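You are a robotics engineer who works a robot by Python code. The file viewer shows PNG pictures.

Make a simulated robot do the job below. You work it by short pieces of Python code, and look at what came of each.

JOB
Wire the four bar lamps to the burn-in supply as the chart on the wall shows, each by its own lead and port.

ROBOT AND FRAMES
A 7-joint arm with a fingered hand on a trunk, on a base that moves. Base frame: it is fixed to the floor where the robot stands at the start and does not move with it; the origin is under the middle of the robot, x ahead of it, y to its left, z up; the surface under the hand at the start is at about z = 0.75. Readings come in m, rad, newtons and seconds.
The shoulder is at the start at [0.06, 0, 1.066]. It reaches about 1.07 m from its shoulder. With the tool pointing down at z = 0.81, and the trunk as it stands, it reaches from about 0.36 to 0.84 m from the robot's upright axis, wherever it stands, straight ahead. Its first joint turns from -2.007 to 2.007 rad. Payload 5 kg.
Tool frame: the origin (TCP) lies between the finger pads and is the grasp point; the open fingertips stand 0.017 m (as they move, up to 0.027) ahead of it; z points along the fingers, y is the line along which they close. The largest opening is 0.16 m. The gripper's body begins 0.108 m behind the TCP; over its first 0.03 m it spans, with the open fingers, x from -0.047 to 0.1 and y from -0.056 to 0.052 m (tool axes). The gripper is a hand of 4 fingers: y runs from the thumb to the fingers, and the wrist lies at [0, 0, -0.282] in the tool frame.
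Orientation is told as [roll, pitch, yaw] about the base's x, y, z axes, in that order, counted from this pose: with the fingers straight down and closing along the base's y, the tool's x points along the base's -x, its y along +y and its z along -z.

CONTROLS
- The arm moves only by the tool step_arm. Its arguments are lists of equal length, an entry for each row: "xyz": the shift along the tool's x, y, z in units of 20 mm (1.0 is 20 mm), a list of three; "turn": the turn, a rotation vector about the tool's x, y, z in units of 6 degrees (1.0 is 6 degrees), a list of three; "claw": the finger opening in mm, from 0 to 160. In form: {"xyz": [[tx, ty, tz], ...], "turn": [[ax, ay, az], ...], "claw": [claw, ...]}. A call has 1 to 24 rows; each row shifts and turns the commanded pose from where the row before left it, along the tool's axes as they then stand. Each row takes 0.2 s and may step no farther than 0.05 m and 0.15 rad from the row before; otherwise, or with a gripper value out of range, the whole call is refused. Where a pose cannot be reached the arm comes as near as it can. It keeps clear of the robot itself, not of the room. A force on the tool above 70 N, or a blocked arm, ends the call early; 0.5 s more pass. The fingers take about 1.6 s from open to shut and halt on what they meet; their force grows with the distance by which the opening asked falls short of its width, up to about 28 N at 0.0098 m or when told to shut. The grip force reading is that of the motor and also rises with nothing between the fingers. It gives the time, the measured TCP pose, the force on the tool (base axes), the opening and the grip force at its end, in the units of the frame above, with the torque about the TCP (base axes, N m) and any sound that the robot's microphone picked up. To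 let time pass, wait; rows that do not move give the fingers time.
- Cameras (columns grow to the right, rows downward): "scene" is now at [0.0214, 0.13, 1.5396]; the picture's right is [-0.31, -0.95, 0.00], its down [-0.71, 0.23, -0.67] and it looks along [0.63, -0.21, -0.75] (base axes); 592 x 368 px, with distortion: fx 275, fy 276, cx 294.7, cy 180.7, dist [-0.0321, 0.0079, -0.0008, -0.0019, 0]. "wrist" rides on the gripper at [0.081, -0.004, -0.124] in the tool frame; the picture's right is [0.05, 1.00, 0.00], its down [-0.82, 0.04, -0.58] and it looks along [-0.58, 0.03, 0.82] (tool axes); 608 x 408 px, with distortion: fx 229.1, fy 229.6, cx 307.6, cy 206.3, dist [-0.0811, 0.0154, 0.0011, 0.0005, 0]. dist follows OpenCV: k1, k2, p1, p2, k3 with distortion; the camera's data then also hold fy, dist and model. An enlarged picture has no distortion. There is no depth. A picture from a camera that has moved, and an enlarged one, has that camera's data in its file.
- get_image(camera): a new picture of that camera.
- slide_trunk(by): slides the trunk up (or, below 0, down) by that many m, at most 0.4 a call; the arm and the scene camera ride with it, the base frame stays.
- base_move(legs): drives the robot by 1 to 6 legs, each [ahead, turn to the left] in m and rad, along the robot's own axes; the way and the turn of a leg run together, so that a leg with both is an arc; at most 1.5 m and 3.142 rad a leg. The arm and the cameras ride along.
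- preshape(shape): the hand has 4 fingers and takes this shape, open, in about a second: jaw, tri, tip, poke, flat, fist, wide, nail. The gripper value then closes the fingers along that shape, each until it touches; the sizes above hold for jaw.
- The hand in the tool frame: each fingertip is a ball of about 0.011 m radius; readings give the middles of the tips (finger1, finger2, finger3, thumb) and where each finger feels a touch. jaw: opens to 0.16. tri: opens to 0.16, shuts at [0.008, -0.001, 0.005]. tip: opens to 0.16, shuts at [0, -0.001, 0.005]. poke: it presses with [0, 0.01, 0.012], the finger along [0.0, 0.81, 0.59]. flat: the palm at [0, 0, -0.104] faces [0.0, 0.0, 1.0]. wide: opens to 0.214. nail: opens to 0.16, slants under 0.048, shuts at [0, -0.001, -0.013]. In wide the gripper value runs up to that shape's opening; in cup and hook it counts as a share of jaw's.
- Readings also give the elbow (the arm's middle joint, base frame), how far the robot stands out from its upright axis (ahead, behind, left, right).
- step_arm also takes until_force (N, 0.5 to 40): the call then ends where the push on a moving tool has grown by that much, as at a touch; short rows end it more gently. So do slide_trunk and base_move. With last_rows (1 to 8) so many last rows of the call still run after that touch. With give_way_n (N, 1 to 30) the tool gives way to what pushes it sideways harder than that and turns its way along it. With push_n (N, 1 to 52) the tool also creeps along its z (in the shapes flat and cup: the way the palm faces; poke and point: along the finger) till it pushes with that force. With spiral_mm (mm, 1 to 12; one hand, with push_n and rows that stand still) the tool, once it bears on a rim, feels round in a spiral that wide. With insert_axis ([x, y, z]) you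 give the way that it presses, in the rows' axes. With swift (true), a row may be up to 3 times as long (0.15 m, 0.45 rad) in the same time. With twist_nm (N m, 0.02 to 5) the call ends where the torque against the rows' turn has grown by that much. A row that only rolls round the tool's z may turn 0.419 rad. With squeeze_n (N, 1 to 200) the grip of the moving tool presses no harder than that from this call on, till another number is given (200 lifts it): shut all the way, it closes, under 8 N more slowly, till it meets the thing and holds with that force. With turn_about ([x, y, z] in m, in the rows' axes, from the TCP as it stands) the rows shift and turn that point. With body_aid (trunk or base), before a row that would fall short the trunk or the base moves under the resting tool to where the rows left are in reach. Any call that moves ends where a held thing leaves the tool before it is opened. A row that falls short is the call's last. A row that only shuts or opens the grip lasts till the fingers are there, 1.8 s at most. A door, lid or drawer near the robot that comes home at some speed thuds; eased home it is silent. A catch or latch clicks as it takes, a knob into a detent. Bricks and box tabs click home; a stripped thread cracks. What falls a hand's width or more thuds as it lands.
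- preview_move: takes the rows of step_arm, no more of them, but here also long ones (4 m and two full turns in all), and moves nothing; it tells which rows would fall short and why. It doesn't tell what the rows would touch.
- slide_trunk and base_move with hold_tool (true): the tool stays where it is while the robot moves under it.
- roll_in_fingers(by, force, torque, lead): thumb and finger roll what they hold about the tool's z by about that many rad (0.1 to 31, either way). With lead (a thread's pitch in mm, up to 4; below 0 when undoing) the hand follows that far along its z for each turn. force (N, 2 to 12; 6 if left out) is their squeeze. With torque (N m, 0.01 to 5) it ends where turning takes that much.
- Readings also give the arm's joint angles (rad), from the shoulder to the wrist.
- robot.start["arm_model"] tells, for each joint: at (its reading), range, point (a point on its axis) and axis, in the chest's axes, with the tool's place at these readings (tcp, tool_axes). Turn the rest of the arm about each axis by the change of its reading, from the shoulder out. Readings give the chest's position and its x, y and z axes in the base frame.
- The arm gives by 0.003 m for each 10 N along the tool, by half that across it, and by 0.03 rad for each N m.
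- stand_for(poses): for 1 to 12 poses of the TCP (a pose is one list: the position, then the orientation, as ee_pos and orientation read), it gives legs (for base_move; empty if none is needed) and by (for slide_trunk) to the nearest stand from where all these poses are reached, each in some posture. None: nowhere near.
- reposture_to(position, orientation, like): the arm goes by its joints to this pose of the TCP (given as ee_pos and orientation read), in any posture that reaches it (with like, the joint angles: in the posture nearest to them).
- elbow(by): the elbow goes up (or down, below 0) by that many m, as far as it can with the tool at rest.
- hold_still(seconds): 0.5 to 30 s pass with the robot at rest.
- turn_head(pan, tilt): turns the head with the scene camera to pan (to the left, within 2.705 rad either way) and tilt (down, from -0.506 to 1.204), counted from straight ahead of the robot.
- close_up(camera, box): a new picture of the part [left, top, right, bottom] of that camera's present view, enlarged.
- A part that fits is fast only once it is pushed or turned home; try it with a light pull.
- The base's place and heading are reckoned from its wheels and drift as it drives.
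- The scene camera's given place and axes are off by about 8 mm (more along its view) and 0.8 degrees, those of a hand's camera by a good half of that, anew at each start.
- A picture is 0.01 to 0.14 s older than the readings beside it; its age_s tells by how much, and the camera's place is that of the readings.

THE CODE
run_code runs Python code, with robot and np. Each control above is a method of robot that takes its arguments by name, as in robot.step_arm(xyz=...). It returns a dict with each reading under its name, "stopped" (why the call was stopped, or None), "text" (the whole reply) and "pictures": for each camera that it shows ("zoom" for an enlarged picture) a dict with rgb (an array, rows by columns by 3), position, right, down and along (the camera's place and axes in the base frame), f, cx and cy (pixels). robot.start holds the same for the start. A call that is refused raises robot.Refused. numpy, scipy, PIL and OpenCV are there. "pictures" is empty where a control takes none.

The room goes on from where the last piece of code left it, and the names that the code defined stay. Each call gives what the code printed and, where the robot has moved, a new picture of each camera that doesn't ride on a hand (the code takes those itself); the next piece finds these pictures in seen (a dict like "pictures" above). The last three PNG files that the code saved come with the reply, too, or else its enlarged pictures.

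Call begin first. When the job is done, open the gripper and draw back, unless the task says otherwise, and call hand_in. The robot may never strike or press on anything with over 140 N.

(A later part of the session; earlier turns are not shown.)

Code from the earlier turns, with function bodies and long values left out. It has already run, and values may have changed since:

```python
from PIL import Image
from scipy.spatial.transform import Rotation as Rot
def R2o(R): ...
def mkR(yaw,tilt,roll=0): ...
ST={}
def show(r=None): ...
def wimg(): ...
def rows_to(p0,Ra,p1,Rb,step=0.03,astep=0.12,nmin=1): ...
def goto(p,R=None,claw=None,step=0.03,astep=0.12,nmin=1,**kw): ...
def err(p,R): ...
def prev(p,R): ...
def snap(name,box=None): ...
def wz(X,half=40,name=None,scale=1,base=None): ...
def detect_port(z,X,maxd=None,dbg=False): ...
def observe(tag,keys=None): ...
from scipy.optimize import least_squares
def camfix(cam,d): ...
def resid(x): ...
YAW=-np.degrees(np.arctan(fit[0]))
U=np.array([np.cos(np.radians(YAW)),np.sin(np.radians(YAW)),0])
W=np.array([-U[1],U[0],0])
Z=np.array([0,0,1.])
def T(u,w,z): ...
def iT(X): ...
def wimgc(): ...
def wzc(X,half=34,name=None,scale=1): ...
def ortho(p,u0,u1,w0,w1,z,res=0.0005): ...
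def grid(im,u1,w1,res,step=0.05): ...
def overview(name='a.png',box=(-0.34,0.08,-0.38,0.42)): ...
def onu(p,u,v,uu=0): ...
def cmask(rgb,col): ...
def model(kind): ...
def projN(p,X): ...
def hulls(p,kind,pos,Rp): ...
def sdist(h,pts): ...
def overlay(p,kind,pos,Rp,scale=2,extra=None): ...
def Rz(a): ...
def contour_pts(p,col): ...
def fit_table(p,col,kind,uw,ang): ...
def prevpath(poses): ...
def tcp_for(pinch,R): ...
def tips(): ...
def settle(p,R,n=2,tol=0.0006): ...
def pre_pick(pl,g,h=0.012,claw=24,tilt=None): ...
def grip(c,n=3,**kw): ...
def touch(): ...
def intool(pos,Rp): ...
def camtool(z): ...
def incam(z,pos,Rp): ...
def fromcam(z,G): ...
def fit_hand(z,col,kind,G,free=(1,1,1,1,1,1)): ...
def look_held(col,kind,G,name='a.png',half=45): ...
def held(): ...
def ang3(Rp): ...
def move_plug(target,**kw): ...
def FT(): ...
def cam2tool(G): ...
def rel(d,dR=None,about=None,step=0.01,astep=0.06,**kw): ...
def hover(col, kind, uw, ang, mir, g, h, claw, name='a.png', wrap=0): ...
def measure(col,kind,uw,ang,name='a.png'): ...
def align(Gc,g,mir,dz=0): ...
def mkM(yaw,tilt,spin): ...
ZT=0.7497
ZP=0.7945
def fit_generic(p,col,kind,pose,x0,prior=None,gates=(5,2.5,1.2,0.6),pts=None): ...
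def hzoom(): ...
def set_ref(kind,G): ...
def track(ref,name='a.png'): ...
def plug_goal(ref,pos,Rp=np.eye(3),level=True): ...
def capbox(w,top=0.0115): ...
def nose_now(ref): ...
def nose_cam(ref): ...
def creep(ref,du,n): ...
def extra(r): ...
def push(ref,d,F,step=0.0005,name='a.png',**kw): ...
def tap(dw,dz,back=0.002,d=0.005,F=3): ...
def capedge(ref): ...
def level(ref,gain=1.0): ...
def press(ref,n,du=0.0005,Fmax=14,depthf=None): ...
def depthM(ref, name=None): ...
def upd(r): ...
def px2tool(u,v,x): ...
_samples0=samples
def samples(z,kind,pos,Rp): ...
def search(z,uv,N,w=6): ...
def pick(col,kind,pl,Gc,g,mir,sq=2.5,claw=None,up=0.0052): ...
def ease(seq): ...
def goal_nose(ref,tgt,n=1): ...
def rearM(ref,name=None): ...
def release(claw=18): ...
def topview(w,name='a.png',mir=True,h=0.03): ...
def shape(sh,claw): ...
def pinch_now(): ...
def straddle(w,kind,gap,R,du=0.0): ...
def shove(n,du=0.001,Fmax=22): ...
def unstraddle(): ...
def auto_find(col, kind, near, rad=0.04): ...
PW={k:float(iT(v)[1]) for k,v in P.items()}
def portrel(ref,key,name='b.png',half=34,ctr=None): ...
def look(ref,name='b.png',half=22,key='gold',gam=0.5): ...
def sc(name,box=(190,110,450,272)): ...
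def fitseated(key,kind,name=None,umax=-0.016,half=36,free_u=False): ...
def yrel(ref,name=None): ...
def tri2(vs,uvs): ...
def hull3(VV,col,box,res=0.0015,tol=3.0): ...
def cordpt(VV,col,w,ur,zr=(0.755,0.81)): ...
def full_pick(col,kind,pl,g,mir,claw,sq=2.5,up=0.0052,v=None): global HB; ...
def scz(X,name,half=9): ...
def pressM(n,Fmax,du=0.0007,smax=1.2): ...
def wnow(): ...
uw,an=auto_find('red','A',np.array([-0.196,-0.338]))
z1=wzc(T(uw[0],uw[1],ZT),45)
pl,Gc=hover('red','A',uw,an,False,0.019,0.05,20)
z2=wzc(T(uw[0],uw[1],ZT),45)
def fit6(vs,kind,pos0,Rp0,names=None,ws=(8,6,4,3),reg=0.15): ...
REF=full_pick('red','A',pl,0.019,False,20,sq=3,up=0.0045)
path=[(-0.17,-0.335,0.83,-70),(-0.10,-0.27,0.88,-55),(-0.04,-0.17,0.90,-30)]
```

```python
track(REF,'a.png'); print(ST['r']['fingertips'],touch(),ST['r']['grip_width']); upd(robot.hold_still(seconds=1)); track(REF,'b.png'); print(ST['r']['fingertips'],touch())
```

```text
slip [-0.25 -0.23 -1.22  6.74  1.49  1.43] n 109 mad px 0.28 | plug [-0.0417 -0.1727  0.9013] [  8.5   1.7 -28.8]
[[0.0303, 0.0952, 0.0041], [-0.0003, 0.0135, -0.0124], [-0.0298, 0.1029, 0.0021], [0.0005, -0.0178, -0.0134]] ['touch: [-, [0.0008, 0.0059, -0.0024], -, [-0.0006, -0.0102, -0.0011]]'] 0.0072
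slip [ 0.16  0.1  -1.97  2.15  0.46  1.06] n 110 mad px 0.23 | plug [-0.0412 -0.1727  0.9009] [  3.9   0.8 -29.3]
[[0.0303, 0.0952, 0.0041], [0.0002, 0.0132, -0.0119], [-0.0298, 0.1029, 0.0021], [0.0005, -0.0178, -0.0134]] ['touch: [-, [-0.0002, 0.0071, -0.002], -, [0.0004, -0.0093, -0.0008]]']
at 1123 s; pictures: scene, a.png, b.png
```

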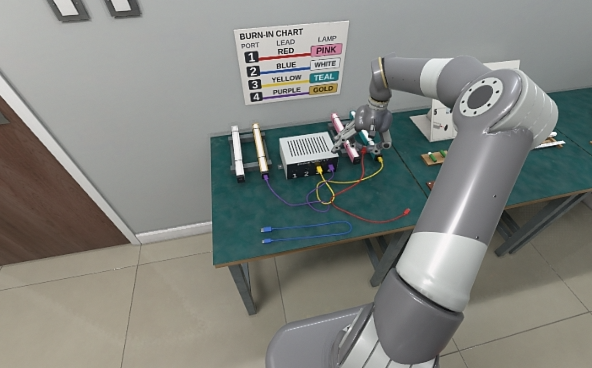

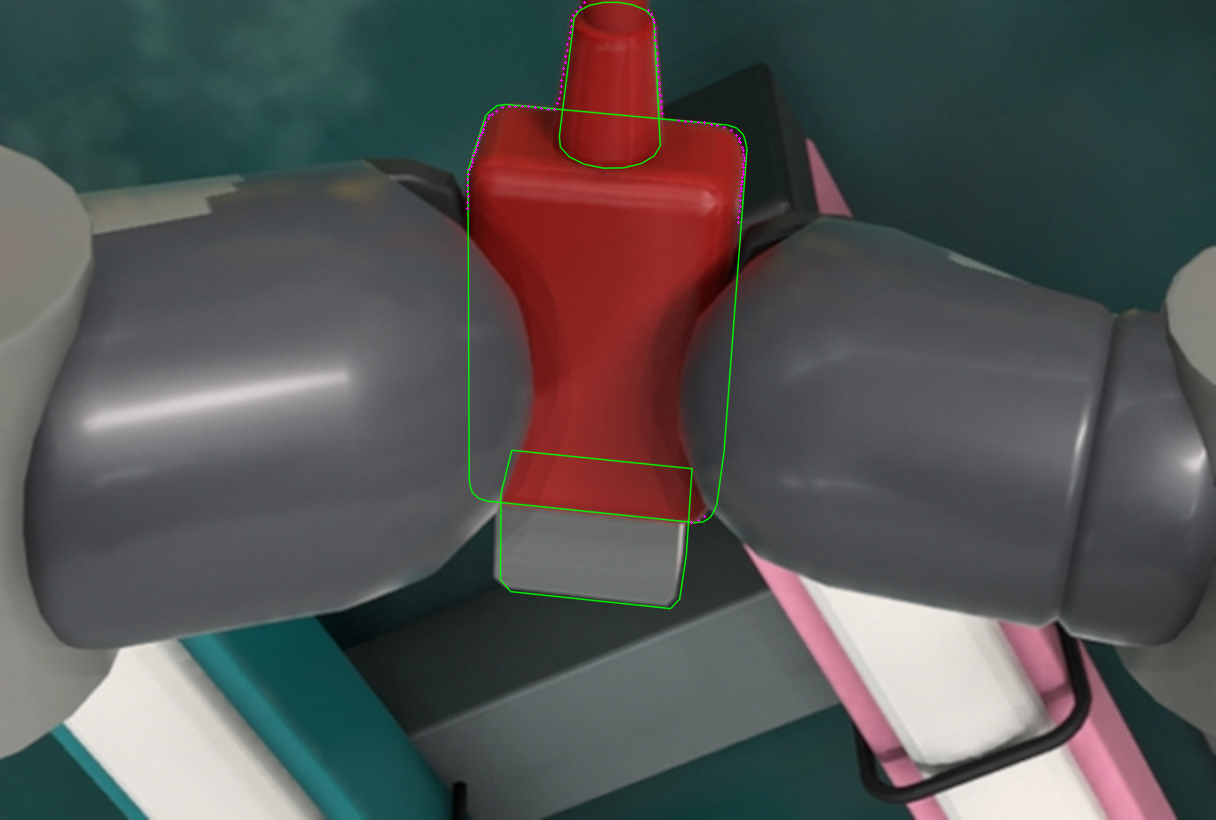

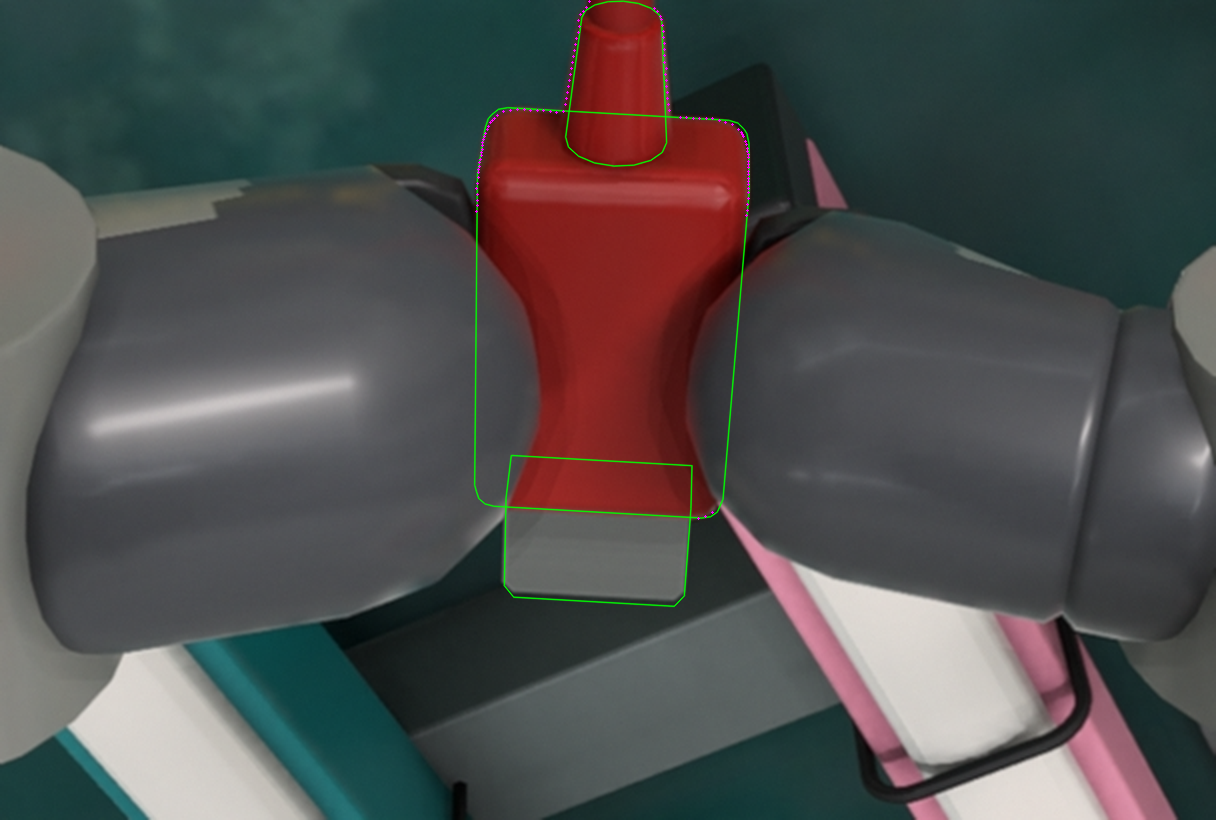

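```python
ease([6.5,5]); track(REF,None)
for (u,w,z,a),nm in zip([(-0.02,-0.06,0.875,-10),(-0.025,0.04,0.865,5),(-0.05,0.053,0.835,0),(-0.05,0.053,ZP+0.003,0)],['x.png','a.png','b.png','c.png']):
    p,R=plug_goal(REF,T(u,w,z),Rz(np.radians(a))); r=goto(p,R,step=0.012,astep=0.07,until_force=3); snap('o'); print(FT(),touch()); track(REF,None); sc(nm,(230,130,440,260))
    if r['stopped']: break
Image.fromarray(wimg()['rgb']).resize((1216,816)).save('d.png'); print([iT(t).round(4) for t in tips()])
```

```text
slip [ 0.17  0.39 -1.85 -2.18  0.29  0.74] n 110 mad px 0.23 | plug [-0.0411 -0.1726  0.9011] [ -0.5   0.7 -29.6]
[-0.   0.1 -0. ] ['touch: [-, [-0.0003, 0.0067, -0.0019], -, [0.0, -0.0093, -0.0021]]']
slip [-0.12  0.35 -1.38 -2.16  0.93  0.71] n 110 mad px 0.27 | plug [-0.0206 -0.0603  0.8744] [ -0.2   0.4 -10. ]
[0.1 0.1 0. ] ['touch: [-, [0.0, 0.0074, -0.0022], -, [0.0009, -0.0086, -0.002]]']
slip [-0.16  0.05 -1.23  0.22  1.09  0.57] n 110 mad px 0.25 | plug [-0.0263  0.0391  0.8672] [2.7 0.1 4.9]
[ 0.1  0.3 -0. ] ['touch: [-, [-0.0003, 0.0063, -0.0024], -, [-0.0013, -0.0094, -0.002]]']
slip [ 0.2   0.1  -1.77  0.45  0.07  0.63] n 110 mad px 0.24 | plug [-0.049   0.0526  0.8361] [ 0.1 -1.   0.2]
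[-0.2  0.  -0.2] ['touch: [-, [0.0001, 0.007, -0.002], -, [0.0001, -0.0095, -0.0023]]']
slip [ 0.03  0.1  -1.5   0.29  0.79  0.65] n 110 mad px 0.23 | plug [-0.052   0.0539  0.7978] [-0.5  0.8 -0. ]
[array([-0.1001,  0.1564,  0.7978]), array([-0.069 ,  0.0712,  0.8115]), array([-0.0396,  0.1565,  0.7974]), array([-0.0693,  0.0379,  0.8125])]
at 1140 s; pictures: scene, b.png, c.png, d.png
```

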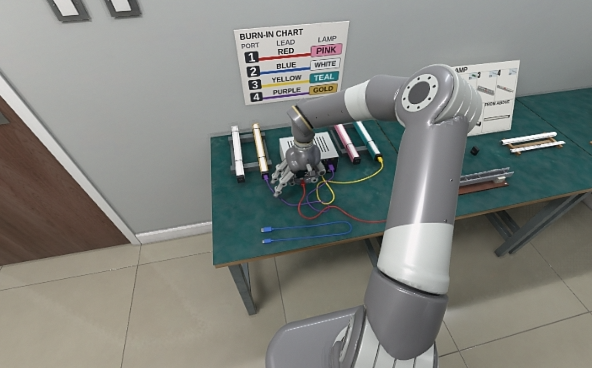

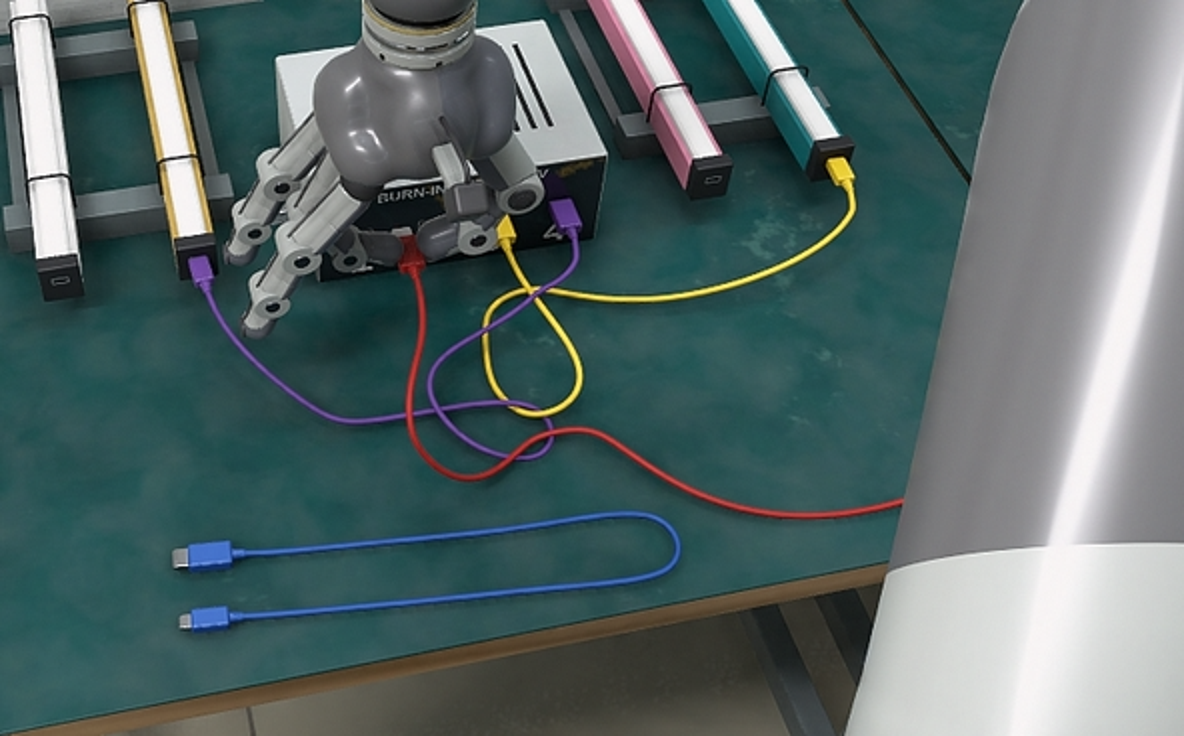

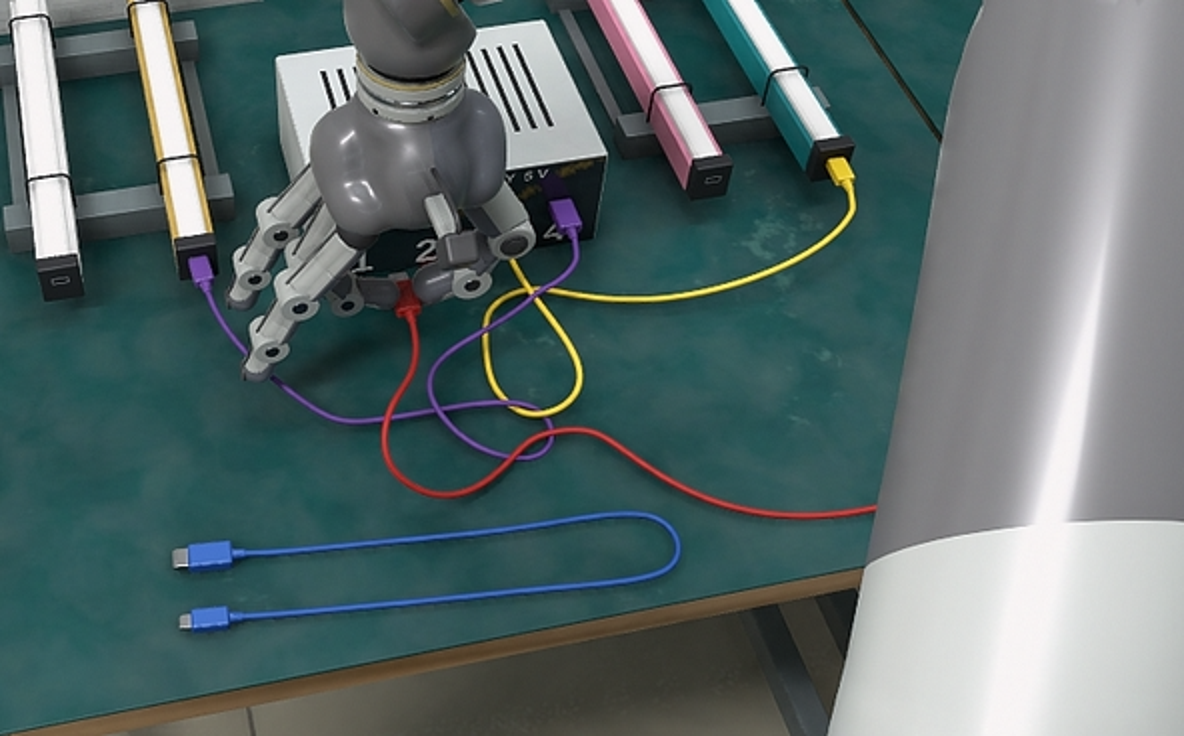

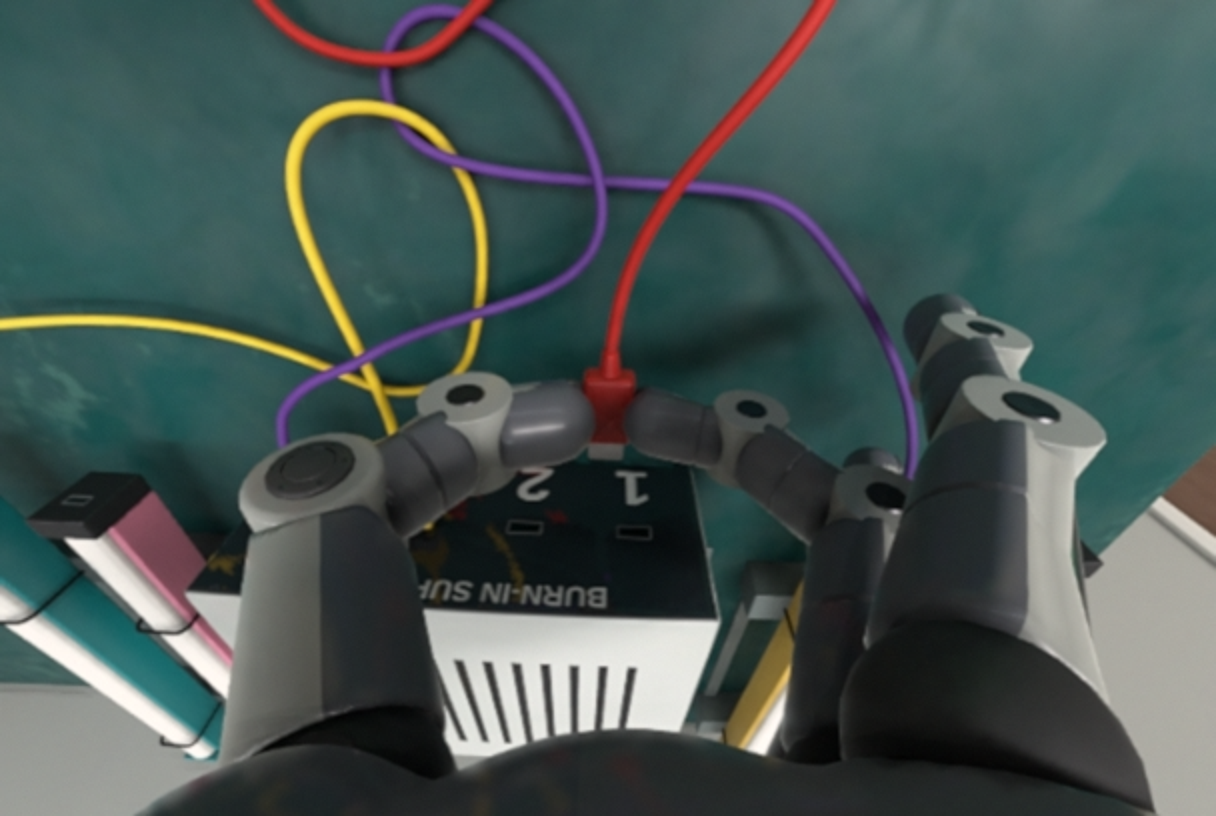

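```python
portrel(REF,'p1',None); level(REF); goal_nose(REF,[-0.032,0.052,ZP]); snap('o'); portrel(REF,'p1',None)
goal_nose(REF,[-0.022,0.052,ZP]); m=creep(REF,0.003,4); print(m); track(REF,None); ease([6.5])
d=np.array([-0.003,0.052,ZP])-m; r=rel(U*d[0]+W*d[1]+Z*d[2],step=0.003,until_force=3); snap('o'); print(FT(),touch(),nose_now(REF),nose_cam(REF)); track(REF,'a.png')
for i in range(4):
    if r['stopped']: break
    r=rel(W*0.004,step=0.003); snap('o'); print(FT(),touch(),(nose_now(REF)*1000).round(1),(nose_cam(REF)*1000).round(1))
    if np.abs(FT()).max()>8: break
track(REF,'a.png'); look(REF,'b.png',half=26,key='p1')
```

```text
port cam [ -0.   67.8 794.9] nose cam [-43.   53.9 797.7] port-nose [43.  13.9 -2.8] nose fk [-42.9  55.4 798.4]
port cam [ -0.   68.9 794.7] nose cam [-32.8  51.1 793.9] port-nose [32.8 17.8  0.8] nose fk [-32.2  51.4 793. ]
[[ -9.2  51.9 795.4]
 [ -9.1  52.1 796.3]
 [-10.   51.7 795.2]
 [ -7.9  51.9 795.1]
 [ -8.5  52.2 794.7]
 [ -8.2  52.1 794.5]
 [ -9.   51.1 794.1]
 [ -8.7  51.3 793.4]]
[-0.00881448  0.05178756  0.79484138]
slip [-0.39  0.25 -0.9  -2.81  1.04  0.49] n 110 mad px 0.27 | plug [-0.0181  0.0514  0.7939] [-2.8  0.1 -0.2]
[-0.2  0.2 -0. ] ['touch: [-, [0.0006, 0.0081, -0.0017], -, [-0.0002, -0.0087, -0.0016]]'] [-0.00324063  0.05168149  0.79491363] [-0.00388289  0.05092087  0.79349402]
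slip [-0.31  0.07 -1.04 -0.93  1.06  0.58] n 110 mad px 0.23 | plug [-0.0128  0.0508  0.7934] [-1.   0.2 -0. ]
[-0.4 -0.1  0.2] ['touch: [-, [-0.0001, 0.007, -0.0021], -, [-0.0003, -0.0087, -0.0019]]'] [ -3.3  55.7 795.3] [ -4.   54.9 795.1]
[-0.   0.2  0.2] ['touch: [-, [-0.0003, 0.0072, -0.0026], -, [0.0003, -0.009, -0.0021]]'] [ -3.4  59.1 794.3] [ -4.3  59.  794. ]
[-0.6 -2.6 -0.1] ['touch: [-, [0.0, 0.0065, -0.0021], [-0.0297, 0.1018, 0.007], [-0.0006, -0.0095, -0.0015]]'] [ -2.4  62.4 795. ] [ -4.   63.4 796. ]
[-0.7 -4.4  1. ] ['touch: [-, [0.0, 0.0064, -0.0021], [-0.0299, 0.099, 0.0068], [0.0003, -0.009, -0.0016]]'] [ -3.3  66.6 794.8] [ -3.5  65.1 796.4]
slip [-0.26  0.07 -1.11 -0.9   0.87  0.58] n 110 mad px 0.24 | plug [-0.0125  0.0652  0.7964] [-0.8 -0.2 -0.3]
at 1155 s; pictures: scene, a.png, b.png
```

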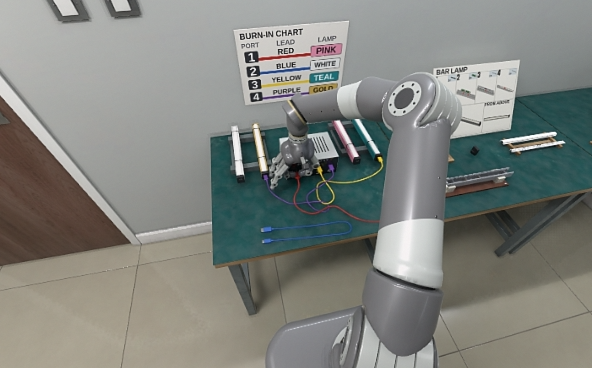

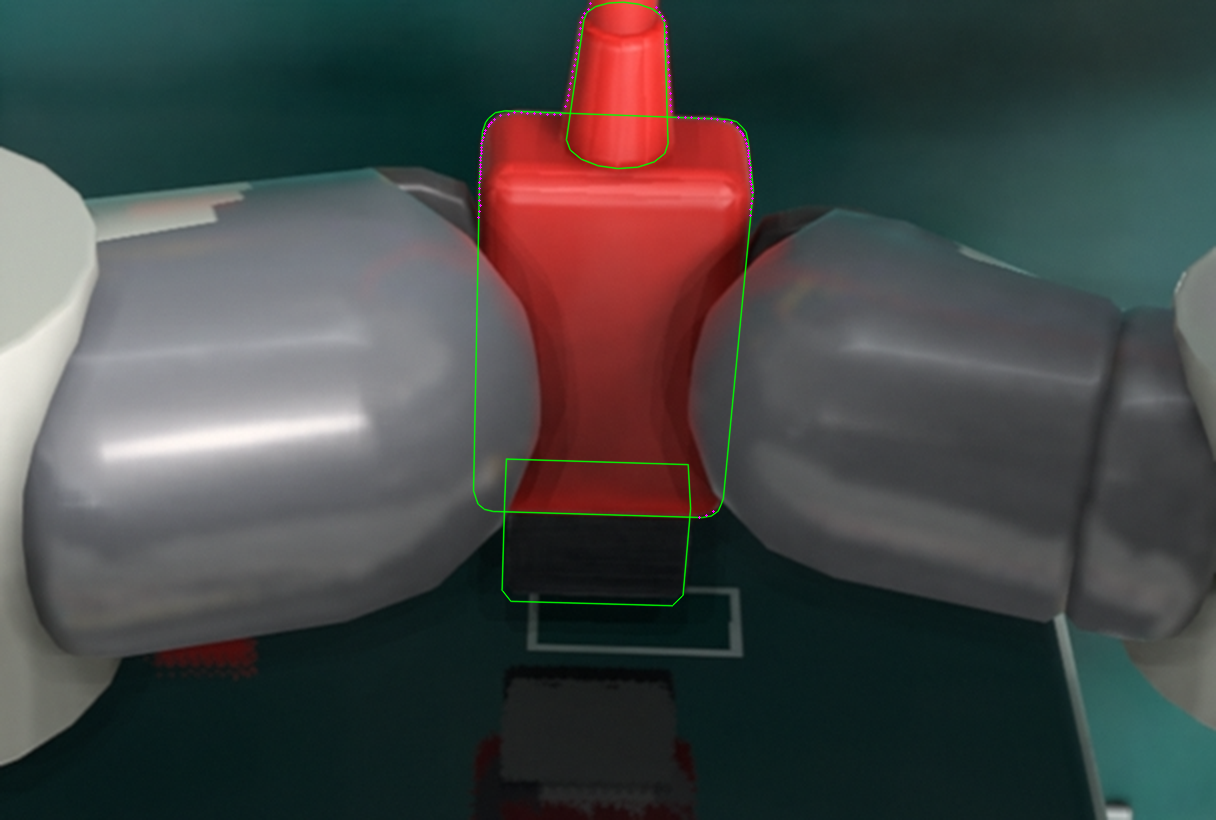

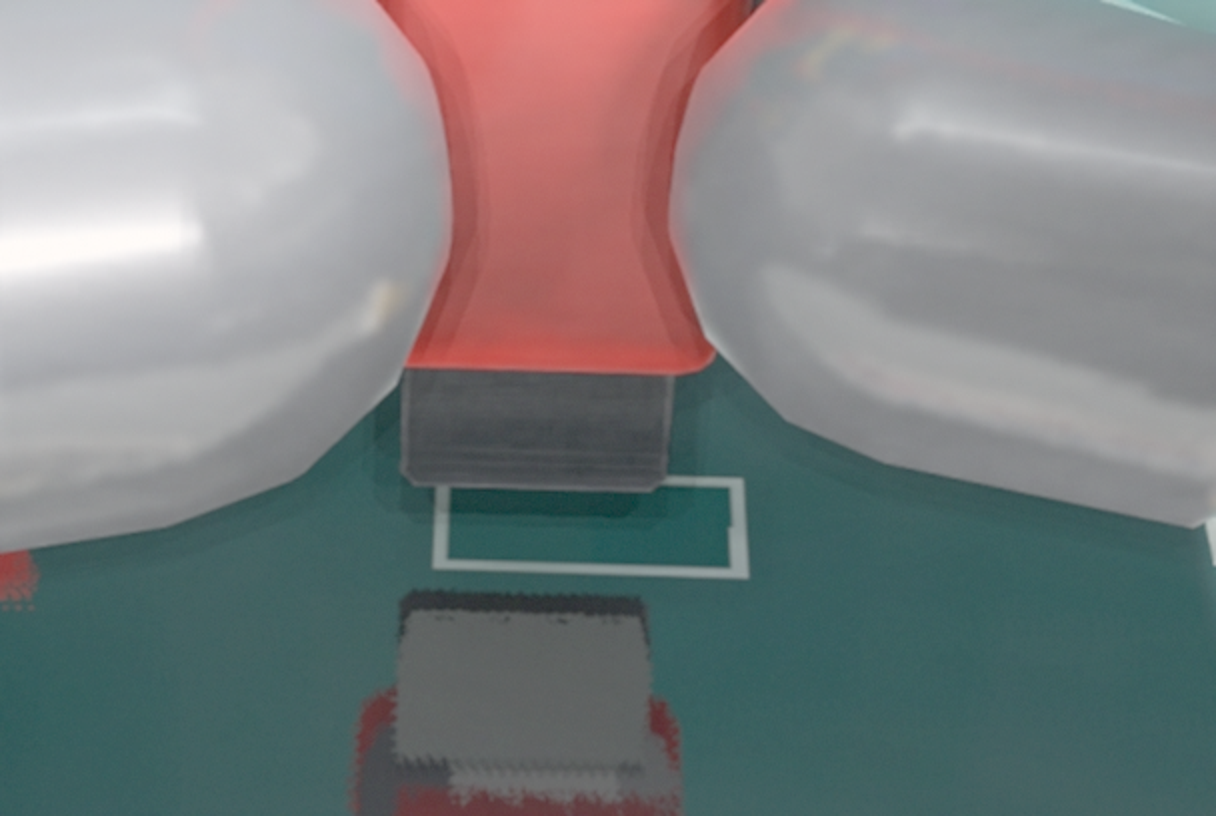

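```python
rel(W*0.0032+U*0.0015-Z*0.0003,step=0.002); snap('o'); print(FT(),touch(),(nose_now(REF)*1000).round(1),(nose_cam(REF)*1000).round(1)); track(REF,None); look(REF,'b.png',half=26,key='p1')
```

```text
[-0.6 -5.7  1.6] ['touch: [-, [0.0005, 0.007, -0.0022], [-0.0296, 0.0974, 0.0075], [-0.0005, -0.0084, -0.0017]]'] [ -3.5  67.4 795.6] [ -3.2  67.8 795.8]
slip [-0.25  0.07 -1.12 -1.13  0.84  0.6 ] n 110 mad px 0.24 | plug [-0.0122  0.0678  0.7958] [-1.  -0.1 -0.3]
at 1156 s; pictures: scene, b.png
```

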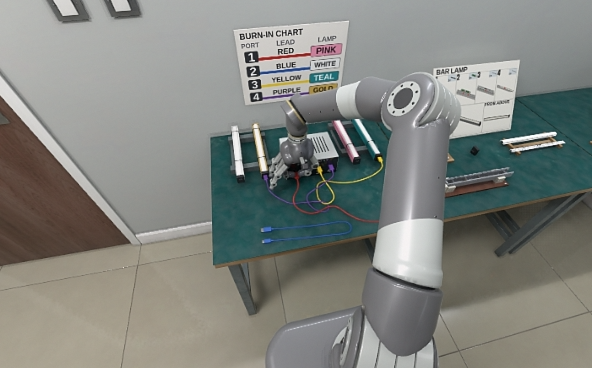

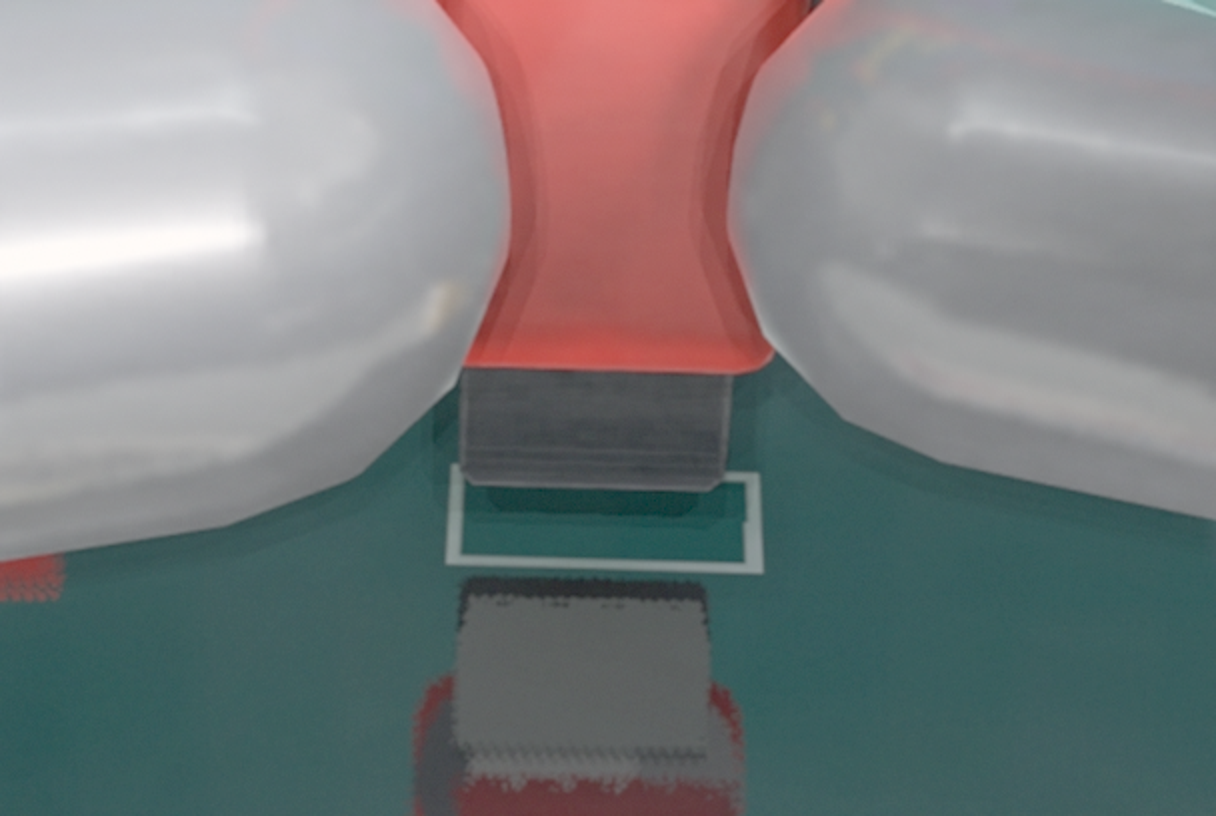

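```python
rel(W*0.0008+U*0.0012); snap('o'); print(FT())
for i in range(10):
    r=rel(U*0.0007); snap('o'); F=FT(); print(F,((nose_now(REF)+nose_cam(REF))*500).round(1))
    if i==1: look(REF,'a.png',half=26,key='p1')
    if F[0]<-3.8 or r['stopped']: break
track(REF,None); look(REF,'b.png',half=26,key='p1')
```

```text
[-1.1 -5.9  1.6]
[-0.8 -6.1  0.8] [ -1.4  68.8 794.8]
[-1.1 -5.6  0.7] [-7.000e-01  6.910e+01  7.953e+02]
[-1.2 -5.3  0.9] [-7.000e-01  6.910e+01  7.953e+02]
[-1.4 -4.7  0.8] [  1.2  69.  795.5]
[-2.5 -5.3  0.6] [  1.4  69.6 794.4]
[-3.4 -4.7  0.3] [  1.9  69.6 794.5]
[-3.7 -4.9  1.8] [  2.3  68.6 795. ]
[-4.6 -5.9  1.1] [  2.6  68.8 795.1]
slip [-0.34  0.04 -1.04 -0.8   0.46  0.56] n 110 mad px 0.24 | plug [-0.0073  0.069   0.7945] [-0.9 -0.4 -0.1]
at 1165 s; pictures: scene, a.png, b.png
```

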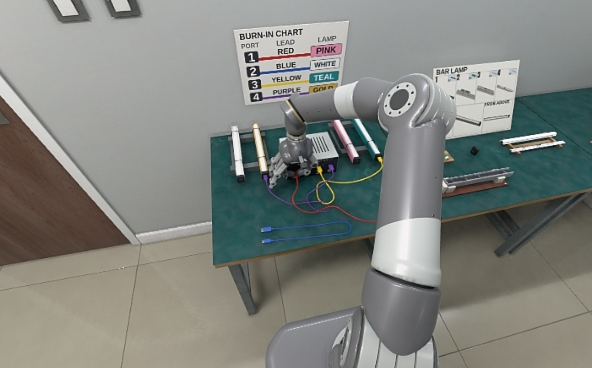

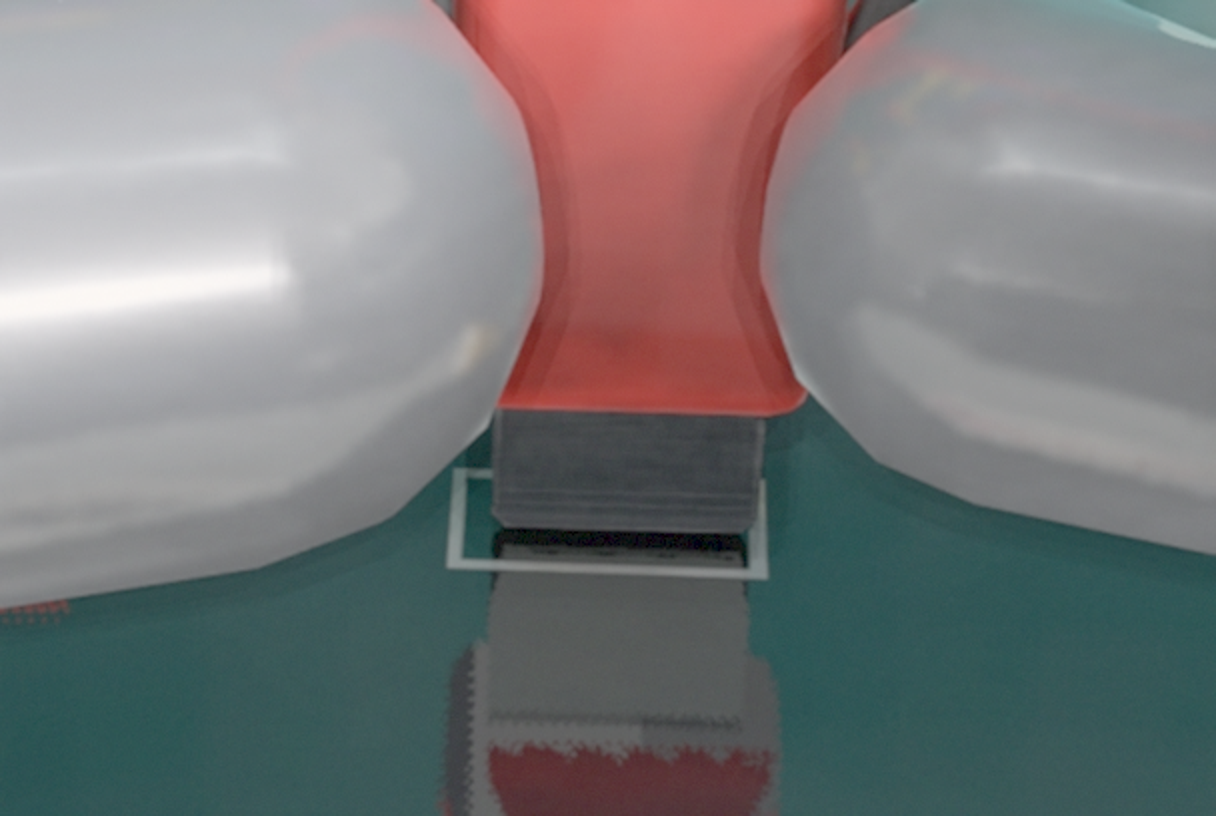

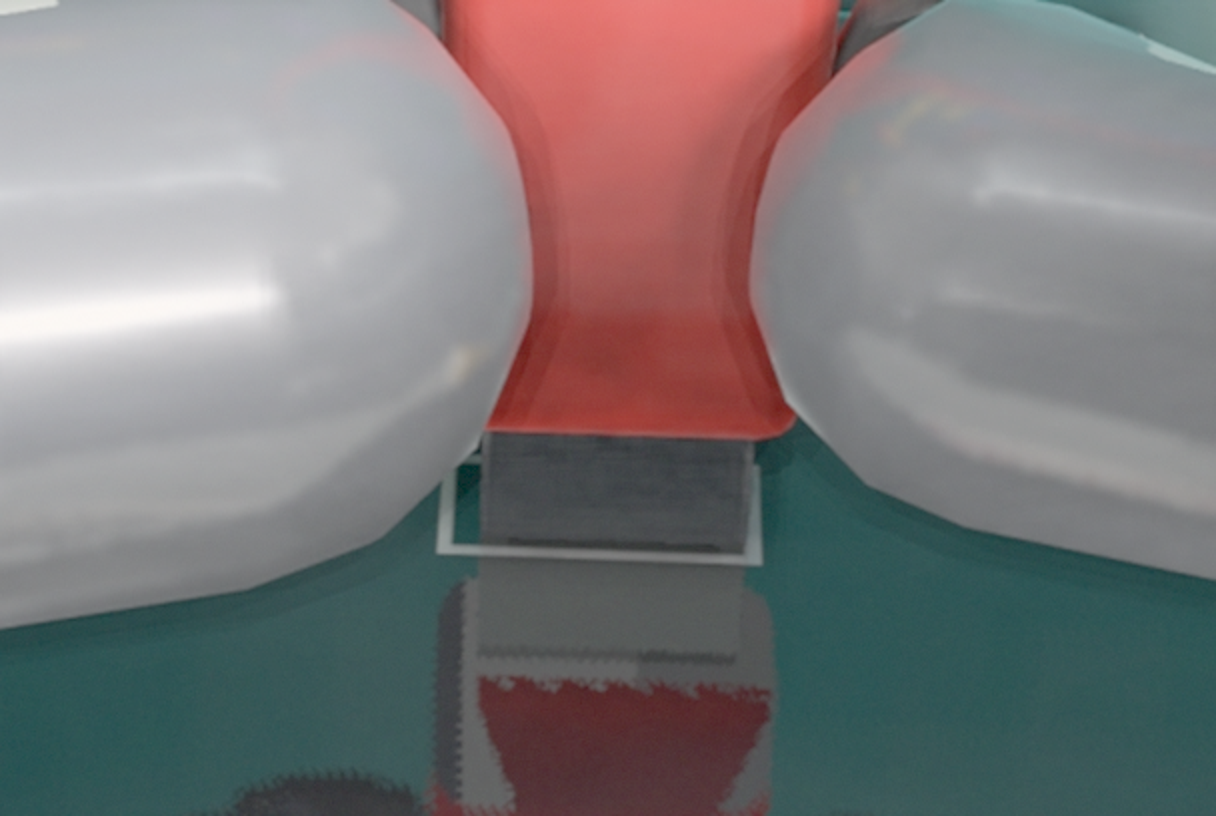

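```python
rel(-W*0.0006); ease([10,14])
def pressN(n,Fmax,du=0.0007,umax=6.5):
    x0=REF['x'][0]
    for i in range(n):
        r=rel(U*du); snap('o'); F=FT(); q=((nose_now(REF)+nose_cam(REF))*500).round(1); print(F,q,ST['r']['grip_width'])
        if F[0]<-Fmax or r['stopped'] or q[0]>umax: break
pressN(5,7.0,umax=4.5); track(REF,None); look(REF,'a.png',half=26,key='p1')
ease([21]); pressN(7,11.5,umax=6.3); track(REF,None); look(REF,'b.png',half=26,key='p1'); print(touch())
```

```text
[-5.7 -6.3  0.8] [  3.   69.  794.5] 0.0065
[-7.1 -6.3  1. ] [  3.4  68.9 794.5] 0.0065
slip [-0.41 -0.04 -1.04  0.35  0.52  0.67] n 110 mad px 0.25 | plug [-0.006   0.0688  0.7945] [ 0.1 -0.3 -0. ]
[-7.8 -6.3  1.4] [  3.   69.2 794.9] 0.0057
[-9.8 -5.7  1.4] [  3.3  69.1 795. ] 0.0056
[-10.1  -6.    1.5] [  3.3  69.1 794.9] 0.0056
[-10.8  -6.    1.7] [  4.1  68.3 795.1] 0.0056
[-11.5  -5.3   1.7] [  4.5  68.3 795.1] 0.0056
[-12.2  -5.9   2.2] [  4.5  69.2 794.7] 0.0056
slip [-0.48  0.02 -1.31  1.72  0.42  0.65] n 110 mad px 0.26 | plug [-0.0045  0.0696  0.7946] [ 1.5 -0.3 -0.1]
['touch: [-, [-0.0001, 0.0073, -0.002], [-0.0309, 0.0952, 0.0072], [-0.0011, -0.009, -0.001]]']
at 1174 s; pictures: scene, a.png, b.png
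```

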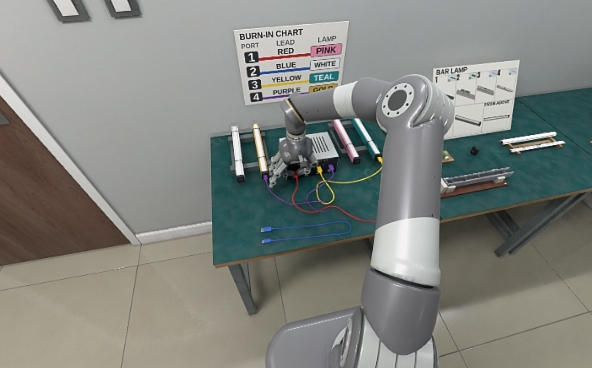

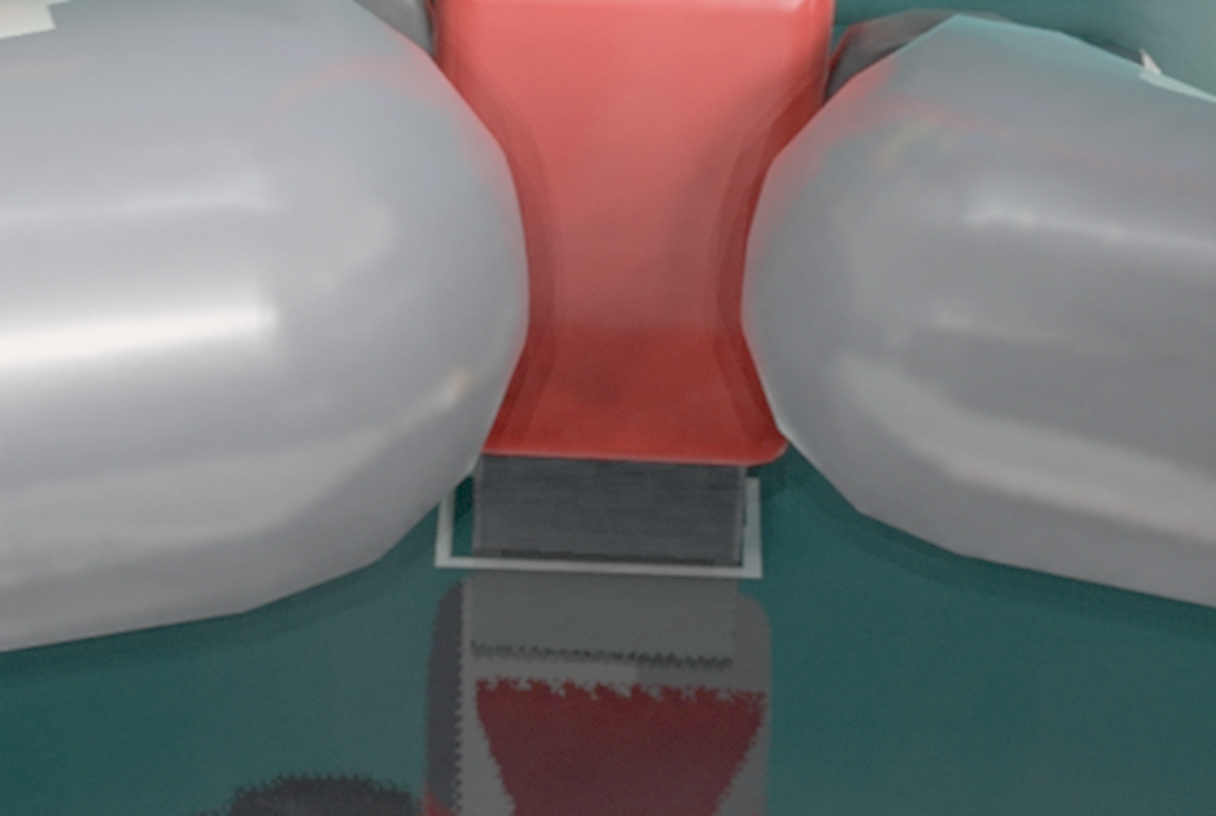

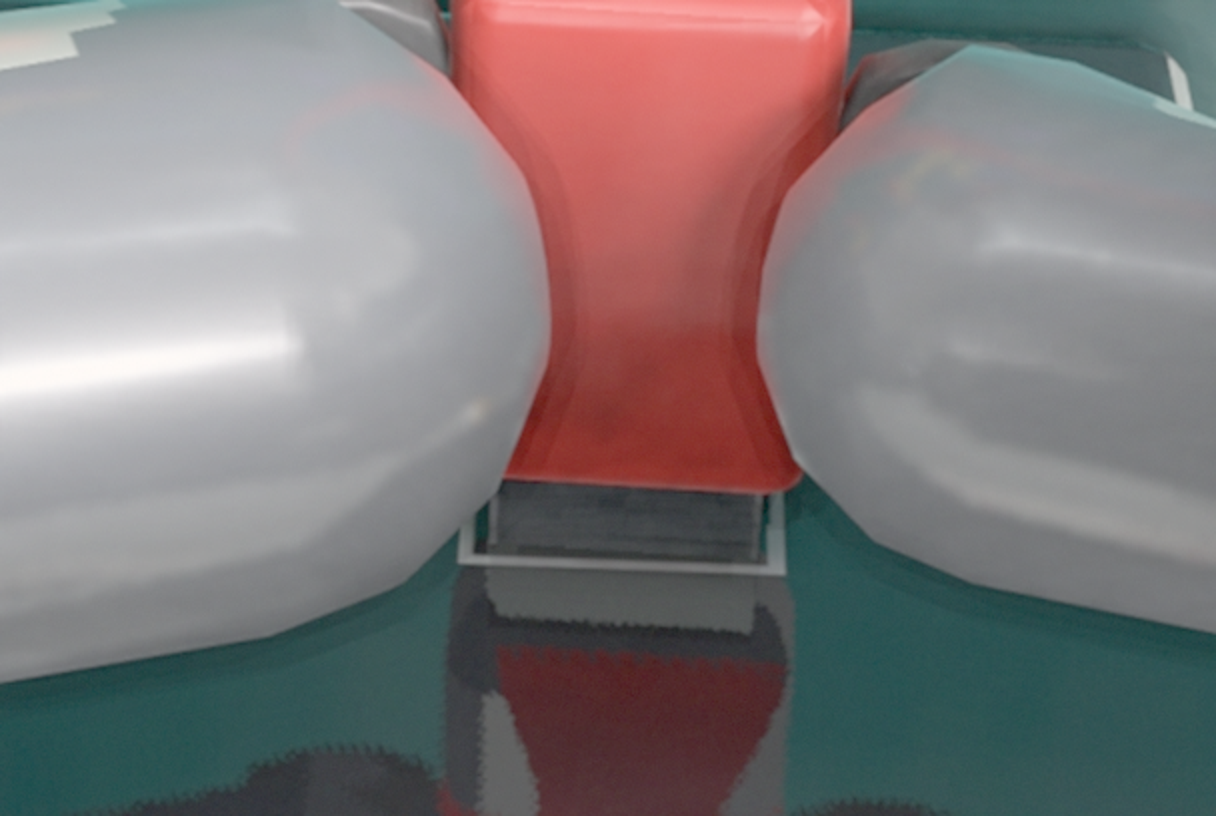

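```python
ease([25])
for i in range(12):
    r=rel(U*0.0007); snap('o'); F=FT(); q=((nose_now(REF)+nose_cam(REF))*500).round(1); print(F,q,ST['r']['grip_width']); track(REF,None)
    if F[0]<-15.5 or r['stopped'] or q[0]>9.8 or REF['x'][0]<-1.6 or abs(REF['x'][4])>8: break
look(REF,'b.png',half=26,key='p1'); print(touch())
```

```text
[-12.9  -5.3   2. ] [  5.5  68.8 794.2] 0.0051
slip [-0.49 -0.05 -1.4   1.67  0.51  0.72] n 110 mad px 0.24 | plug [-0.0031  0.0688  0.7938] [ 1.5 -0.  -0.1]
[-14.1  -6.    2.1] [  5.8  68.7 794.1] 0.0051
slip [-0.5  -0.04 -1.41  1.66  0.54  0.73] n 110 mad px 0.26 | plug [-0.0028  0.0688  0.7938] [ 1.5  0.  -0.1]
[-11.5  -6.7   2. ] [  6.7  69.1 794.8] 0.0045
slip [-0.51 -0.13 -1.46  1.64  0.59  0.65] n 110 mad px 0.25 | plug [-0.0025  0.0688  0.7945] [ 1.4 -0.  -0.3]
[-11.9  -6.2   1.6] [  7.7  69.1 794.2] 0.0045
slip [-0.51 -0.1  -1.48  1.53  0.7   0.71] n 110 mad px 0.25 | plug [-0.0015  0.0694  0.7937] [ 1.3  0.1 -0.2]
  >> heard: snap
[-10.5  -5.5   1.8] [ 10.1  68.9 794.5] 0.0045
slip [-0.58 -0.13 -1.36  1.9   0.78  0.74] n 110 mad px 0.26 | plug [0.0017 0.0687 0.7948] [ 1.6  0.2 -0. ]
['touch: [-, [0.0003, 0.0058, -0.0025], [-0.0295, 0.0958, 0.0079], [-0.0006, -0.0101, -0.002]]']
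at 1179 s; pictures: scene, b.png
```

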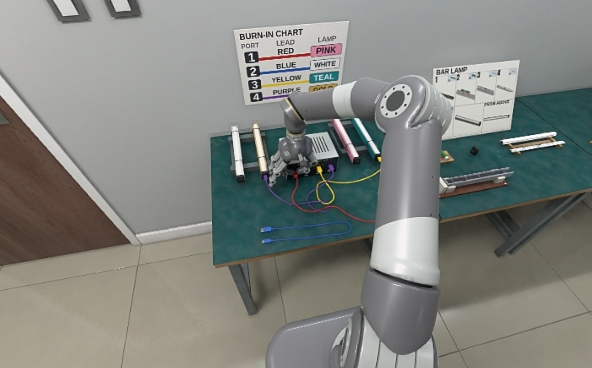

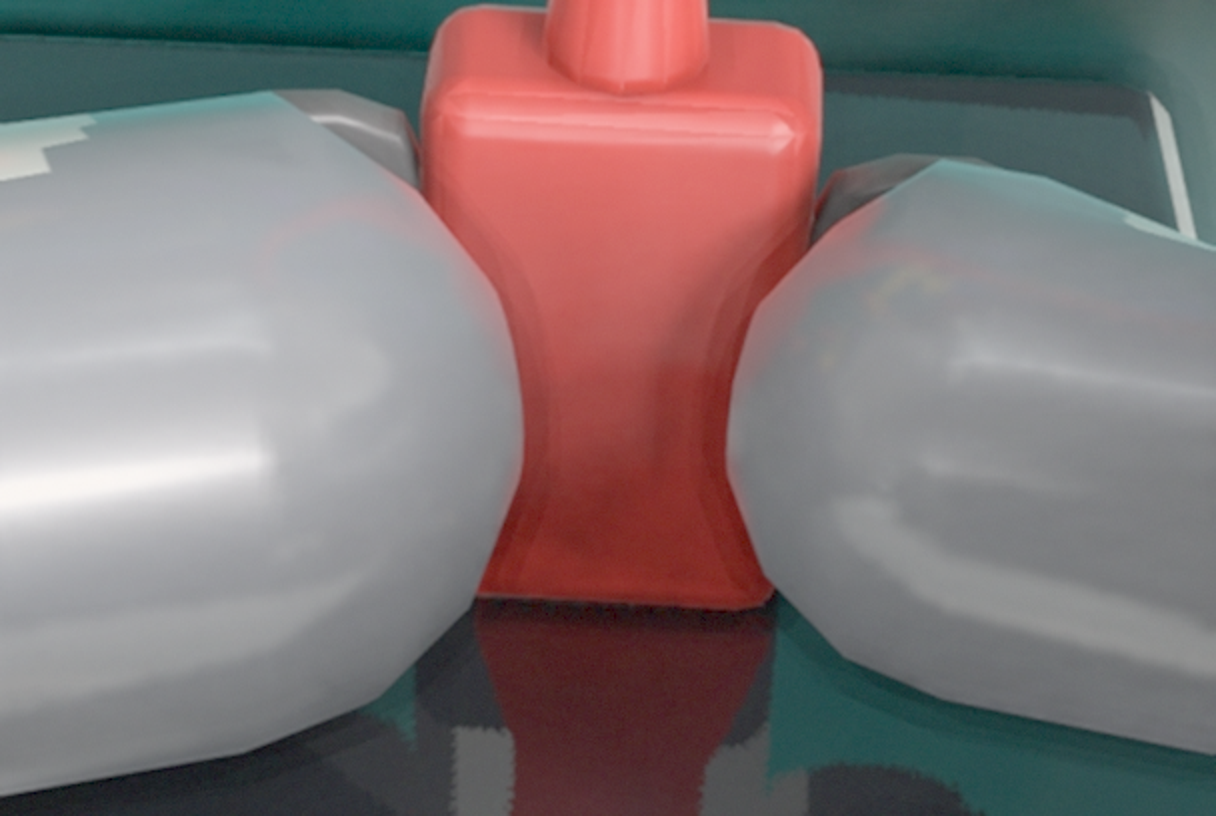

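```python
rel(U*0.0006); snap('o'); print(FT())
rel(-U*0.0025); snap('o'); print(FT())
for sq in (16,10,6,4.3,3,2):
    ease([sq]); F=FT(); w=wnow(); print(sq,F,round(w*1000,1),ST['r']['stopped'])
    if sq in (3,2): rel(W*0.001)
r=grip(17,3); print(r['stopped']); snap('o'); print('open',FT(),round(wnow()*1000,1),touch()); look(REF,'a.png',half=40,key='p1')
rel(Z*0.010,step=0.003); snap('o'); print(FT(),touch())
rel(Z*0.016-W*0.016,step=0.003); snap('o'); print(FT(),touch())
rel(Z*0.035-U*0.012,step=0.006); snap('o'); print(FT(),touch())
goto(T(-0.03,0.12,0.89),mkR(YAW,0),claw=60,step=0.015); goto(T(0.05,0.125,0.89),step=0.02); snap('o'); wzc(T(-0.012,PW['p1'],ZP),34,'b.png',2); wzc(T(-0.012,PW['gold'],ZP),34,'c.png',2)
```

```text
[-12.3  -6.1   1.9]
[-8.  -6.4  1.5]
16 [-6.8 -6.6  1.4] 69.0 None
10 [-5.2 -6.6  1. ] 69.1 None
6 [-5.4 -6.2  1.3] 69.1 None
4.3 [-5.1 -6.3  1.2] 68.7 None
3 [-5.2 -7.8  0.7] 67.5 None
2 [ -4.1 -10.9   0.5] 66.3 None
None
open [ -5.7 -16.4  -1.8] 52.4 ['touch: [-, [-0.0062, 0.0188, 0.0], [-0.0273, 0.1114, 0.0044], -]']
[ -8.1 -20.2 -15.6] ['touch: [-, [-0.0058, 0.0121, -0.0023], [-0.0285, 0.1079, 0.0062], -]']
  >> heard: pop
[ 0.1 -0.  -0.3] []
[-0.5  0.2 -0.4] []
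at 1201 s; pictures: scene, a.png, b.png, c.png
```

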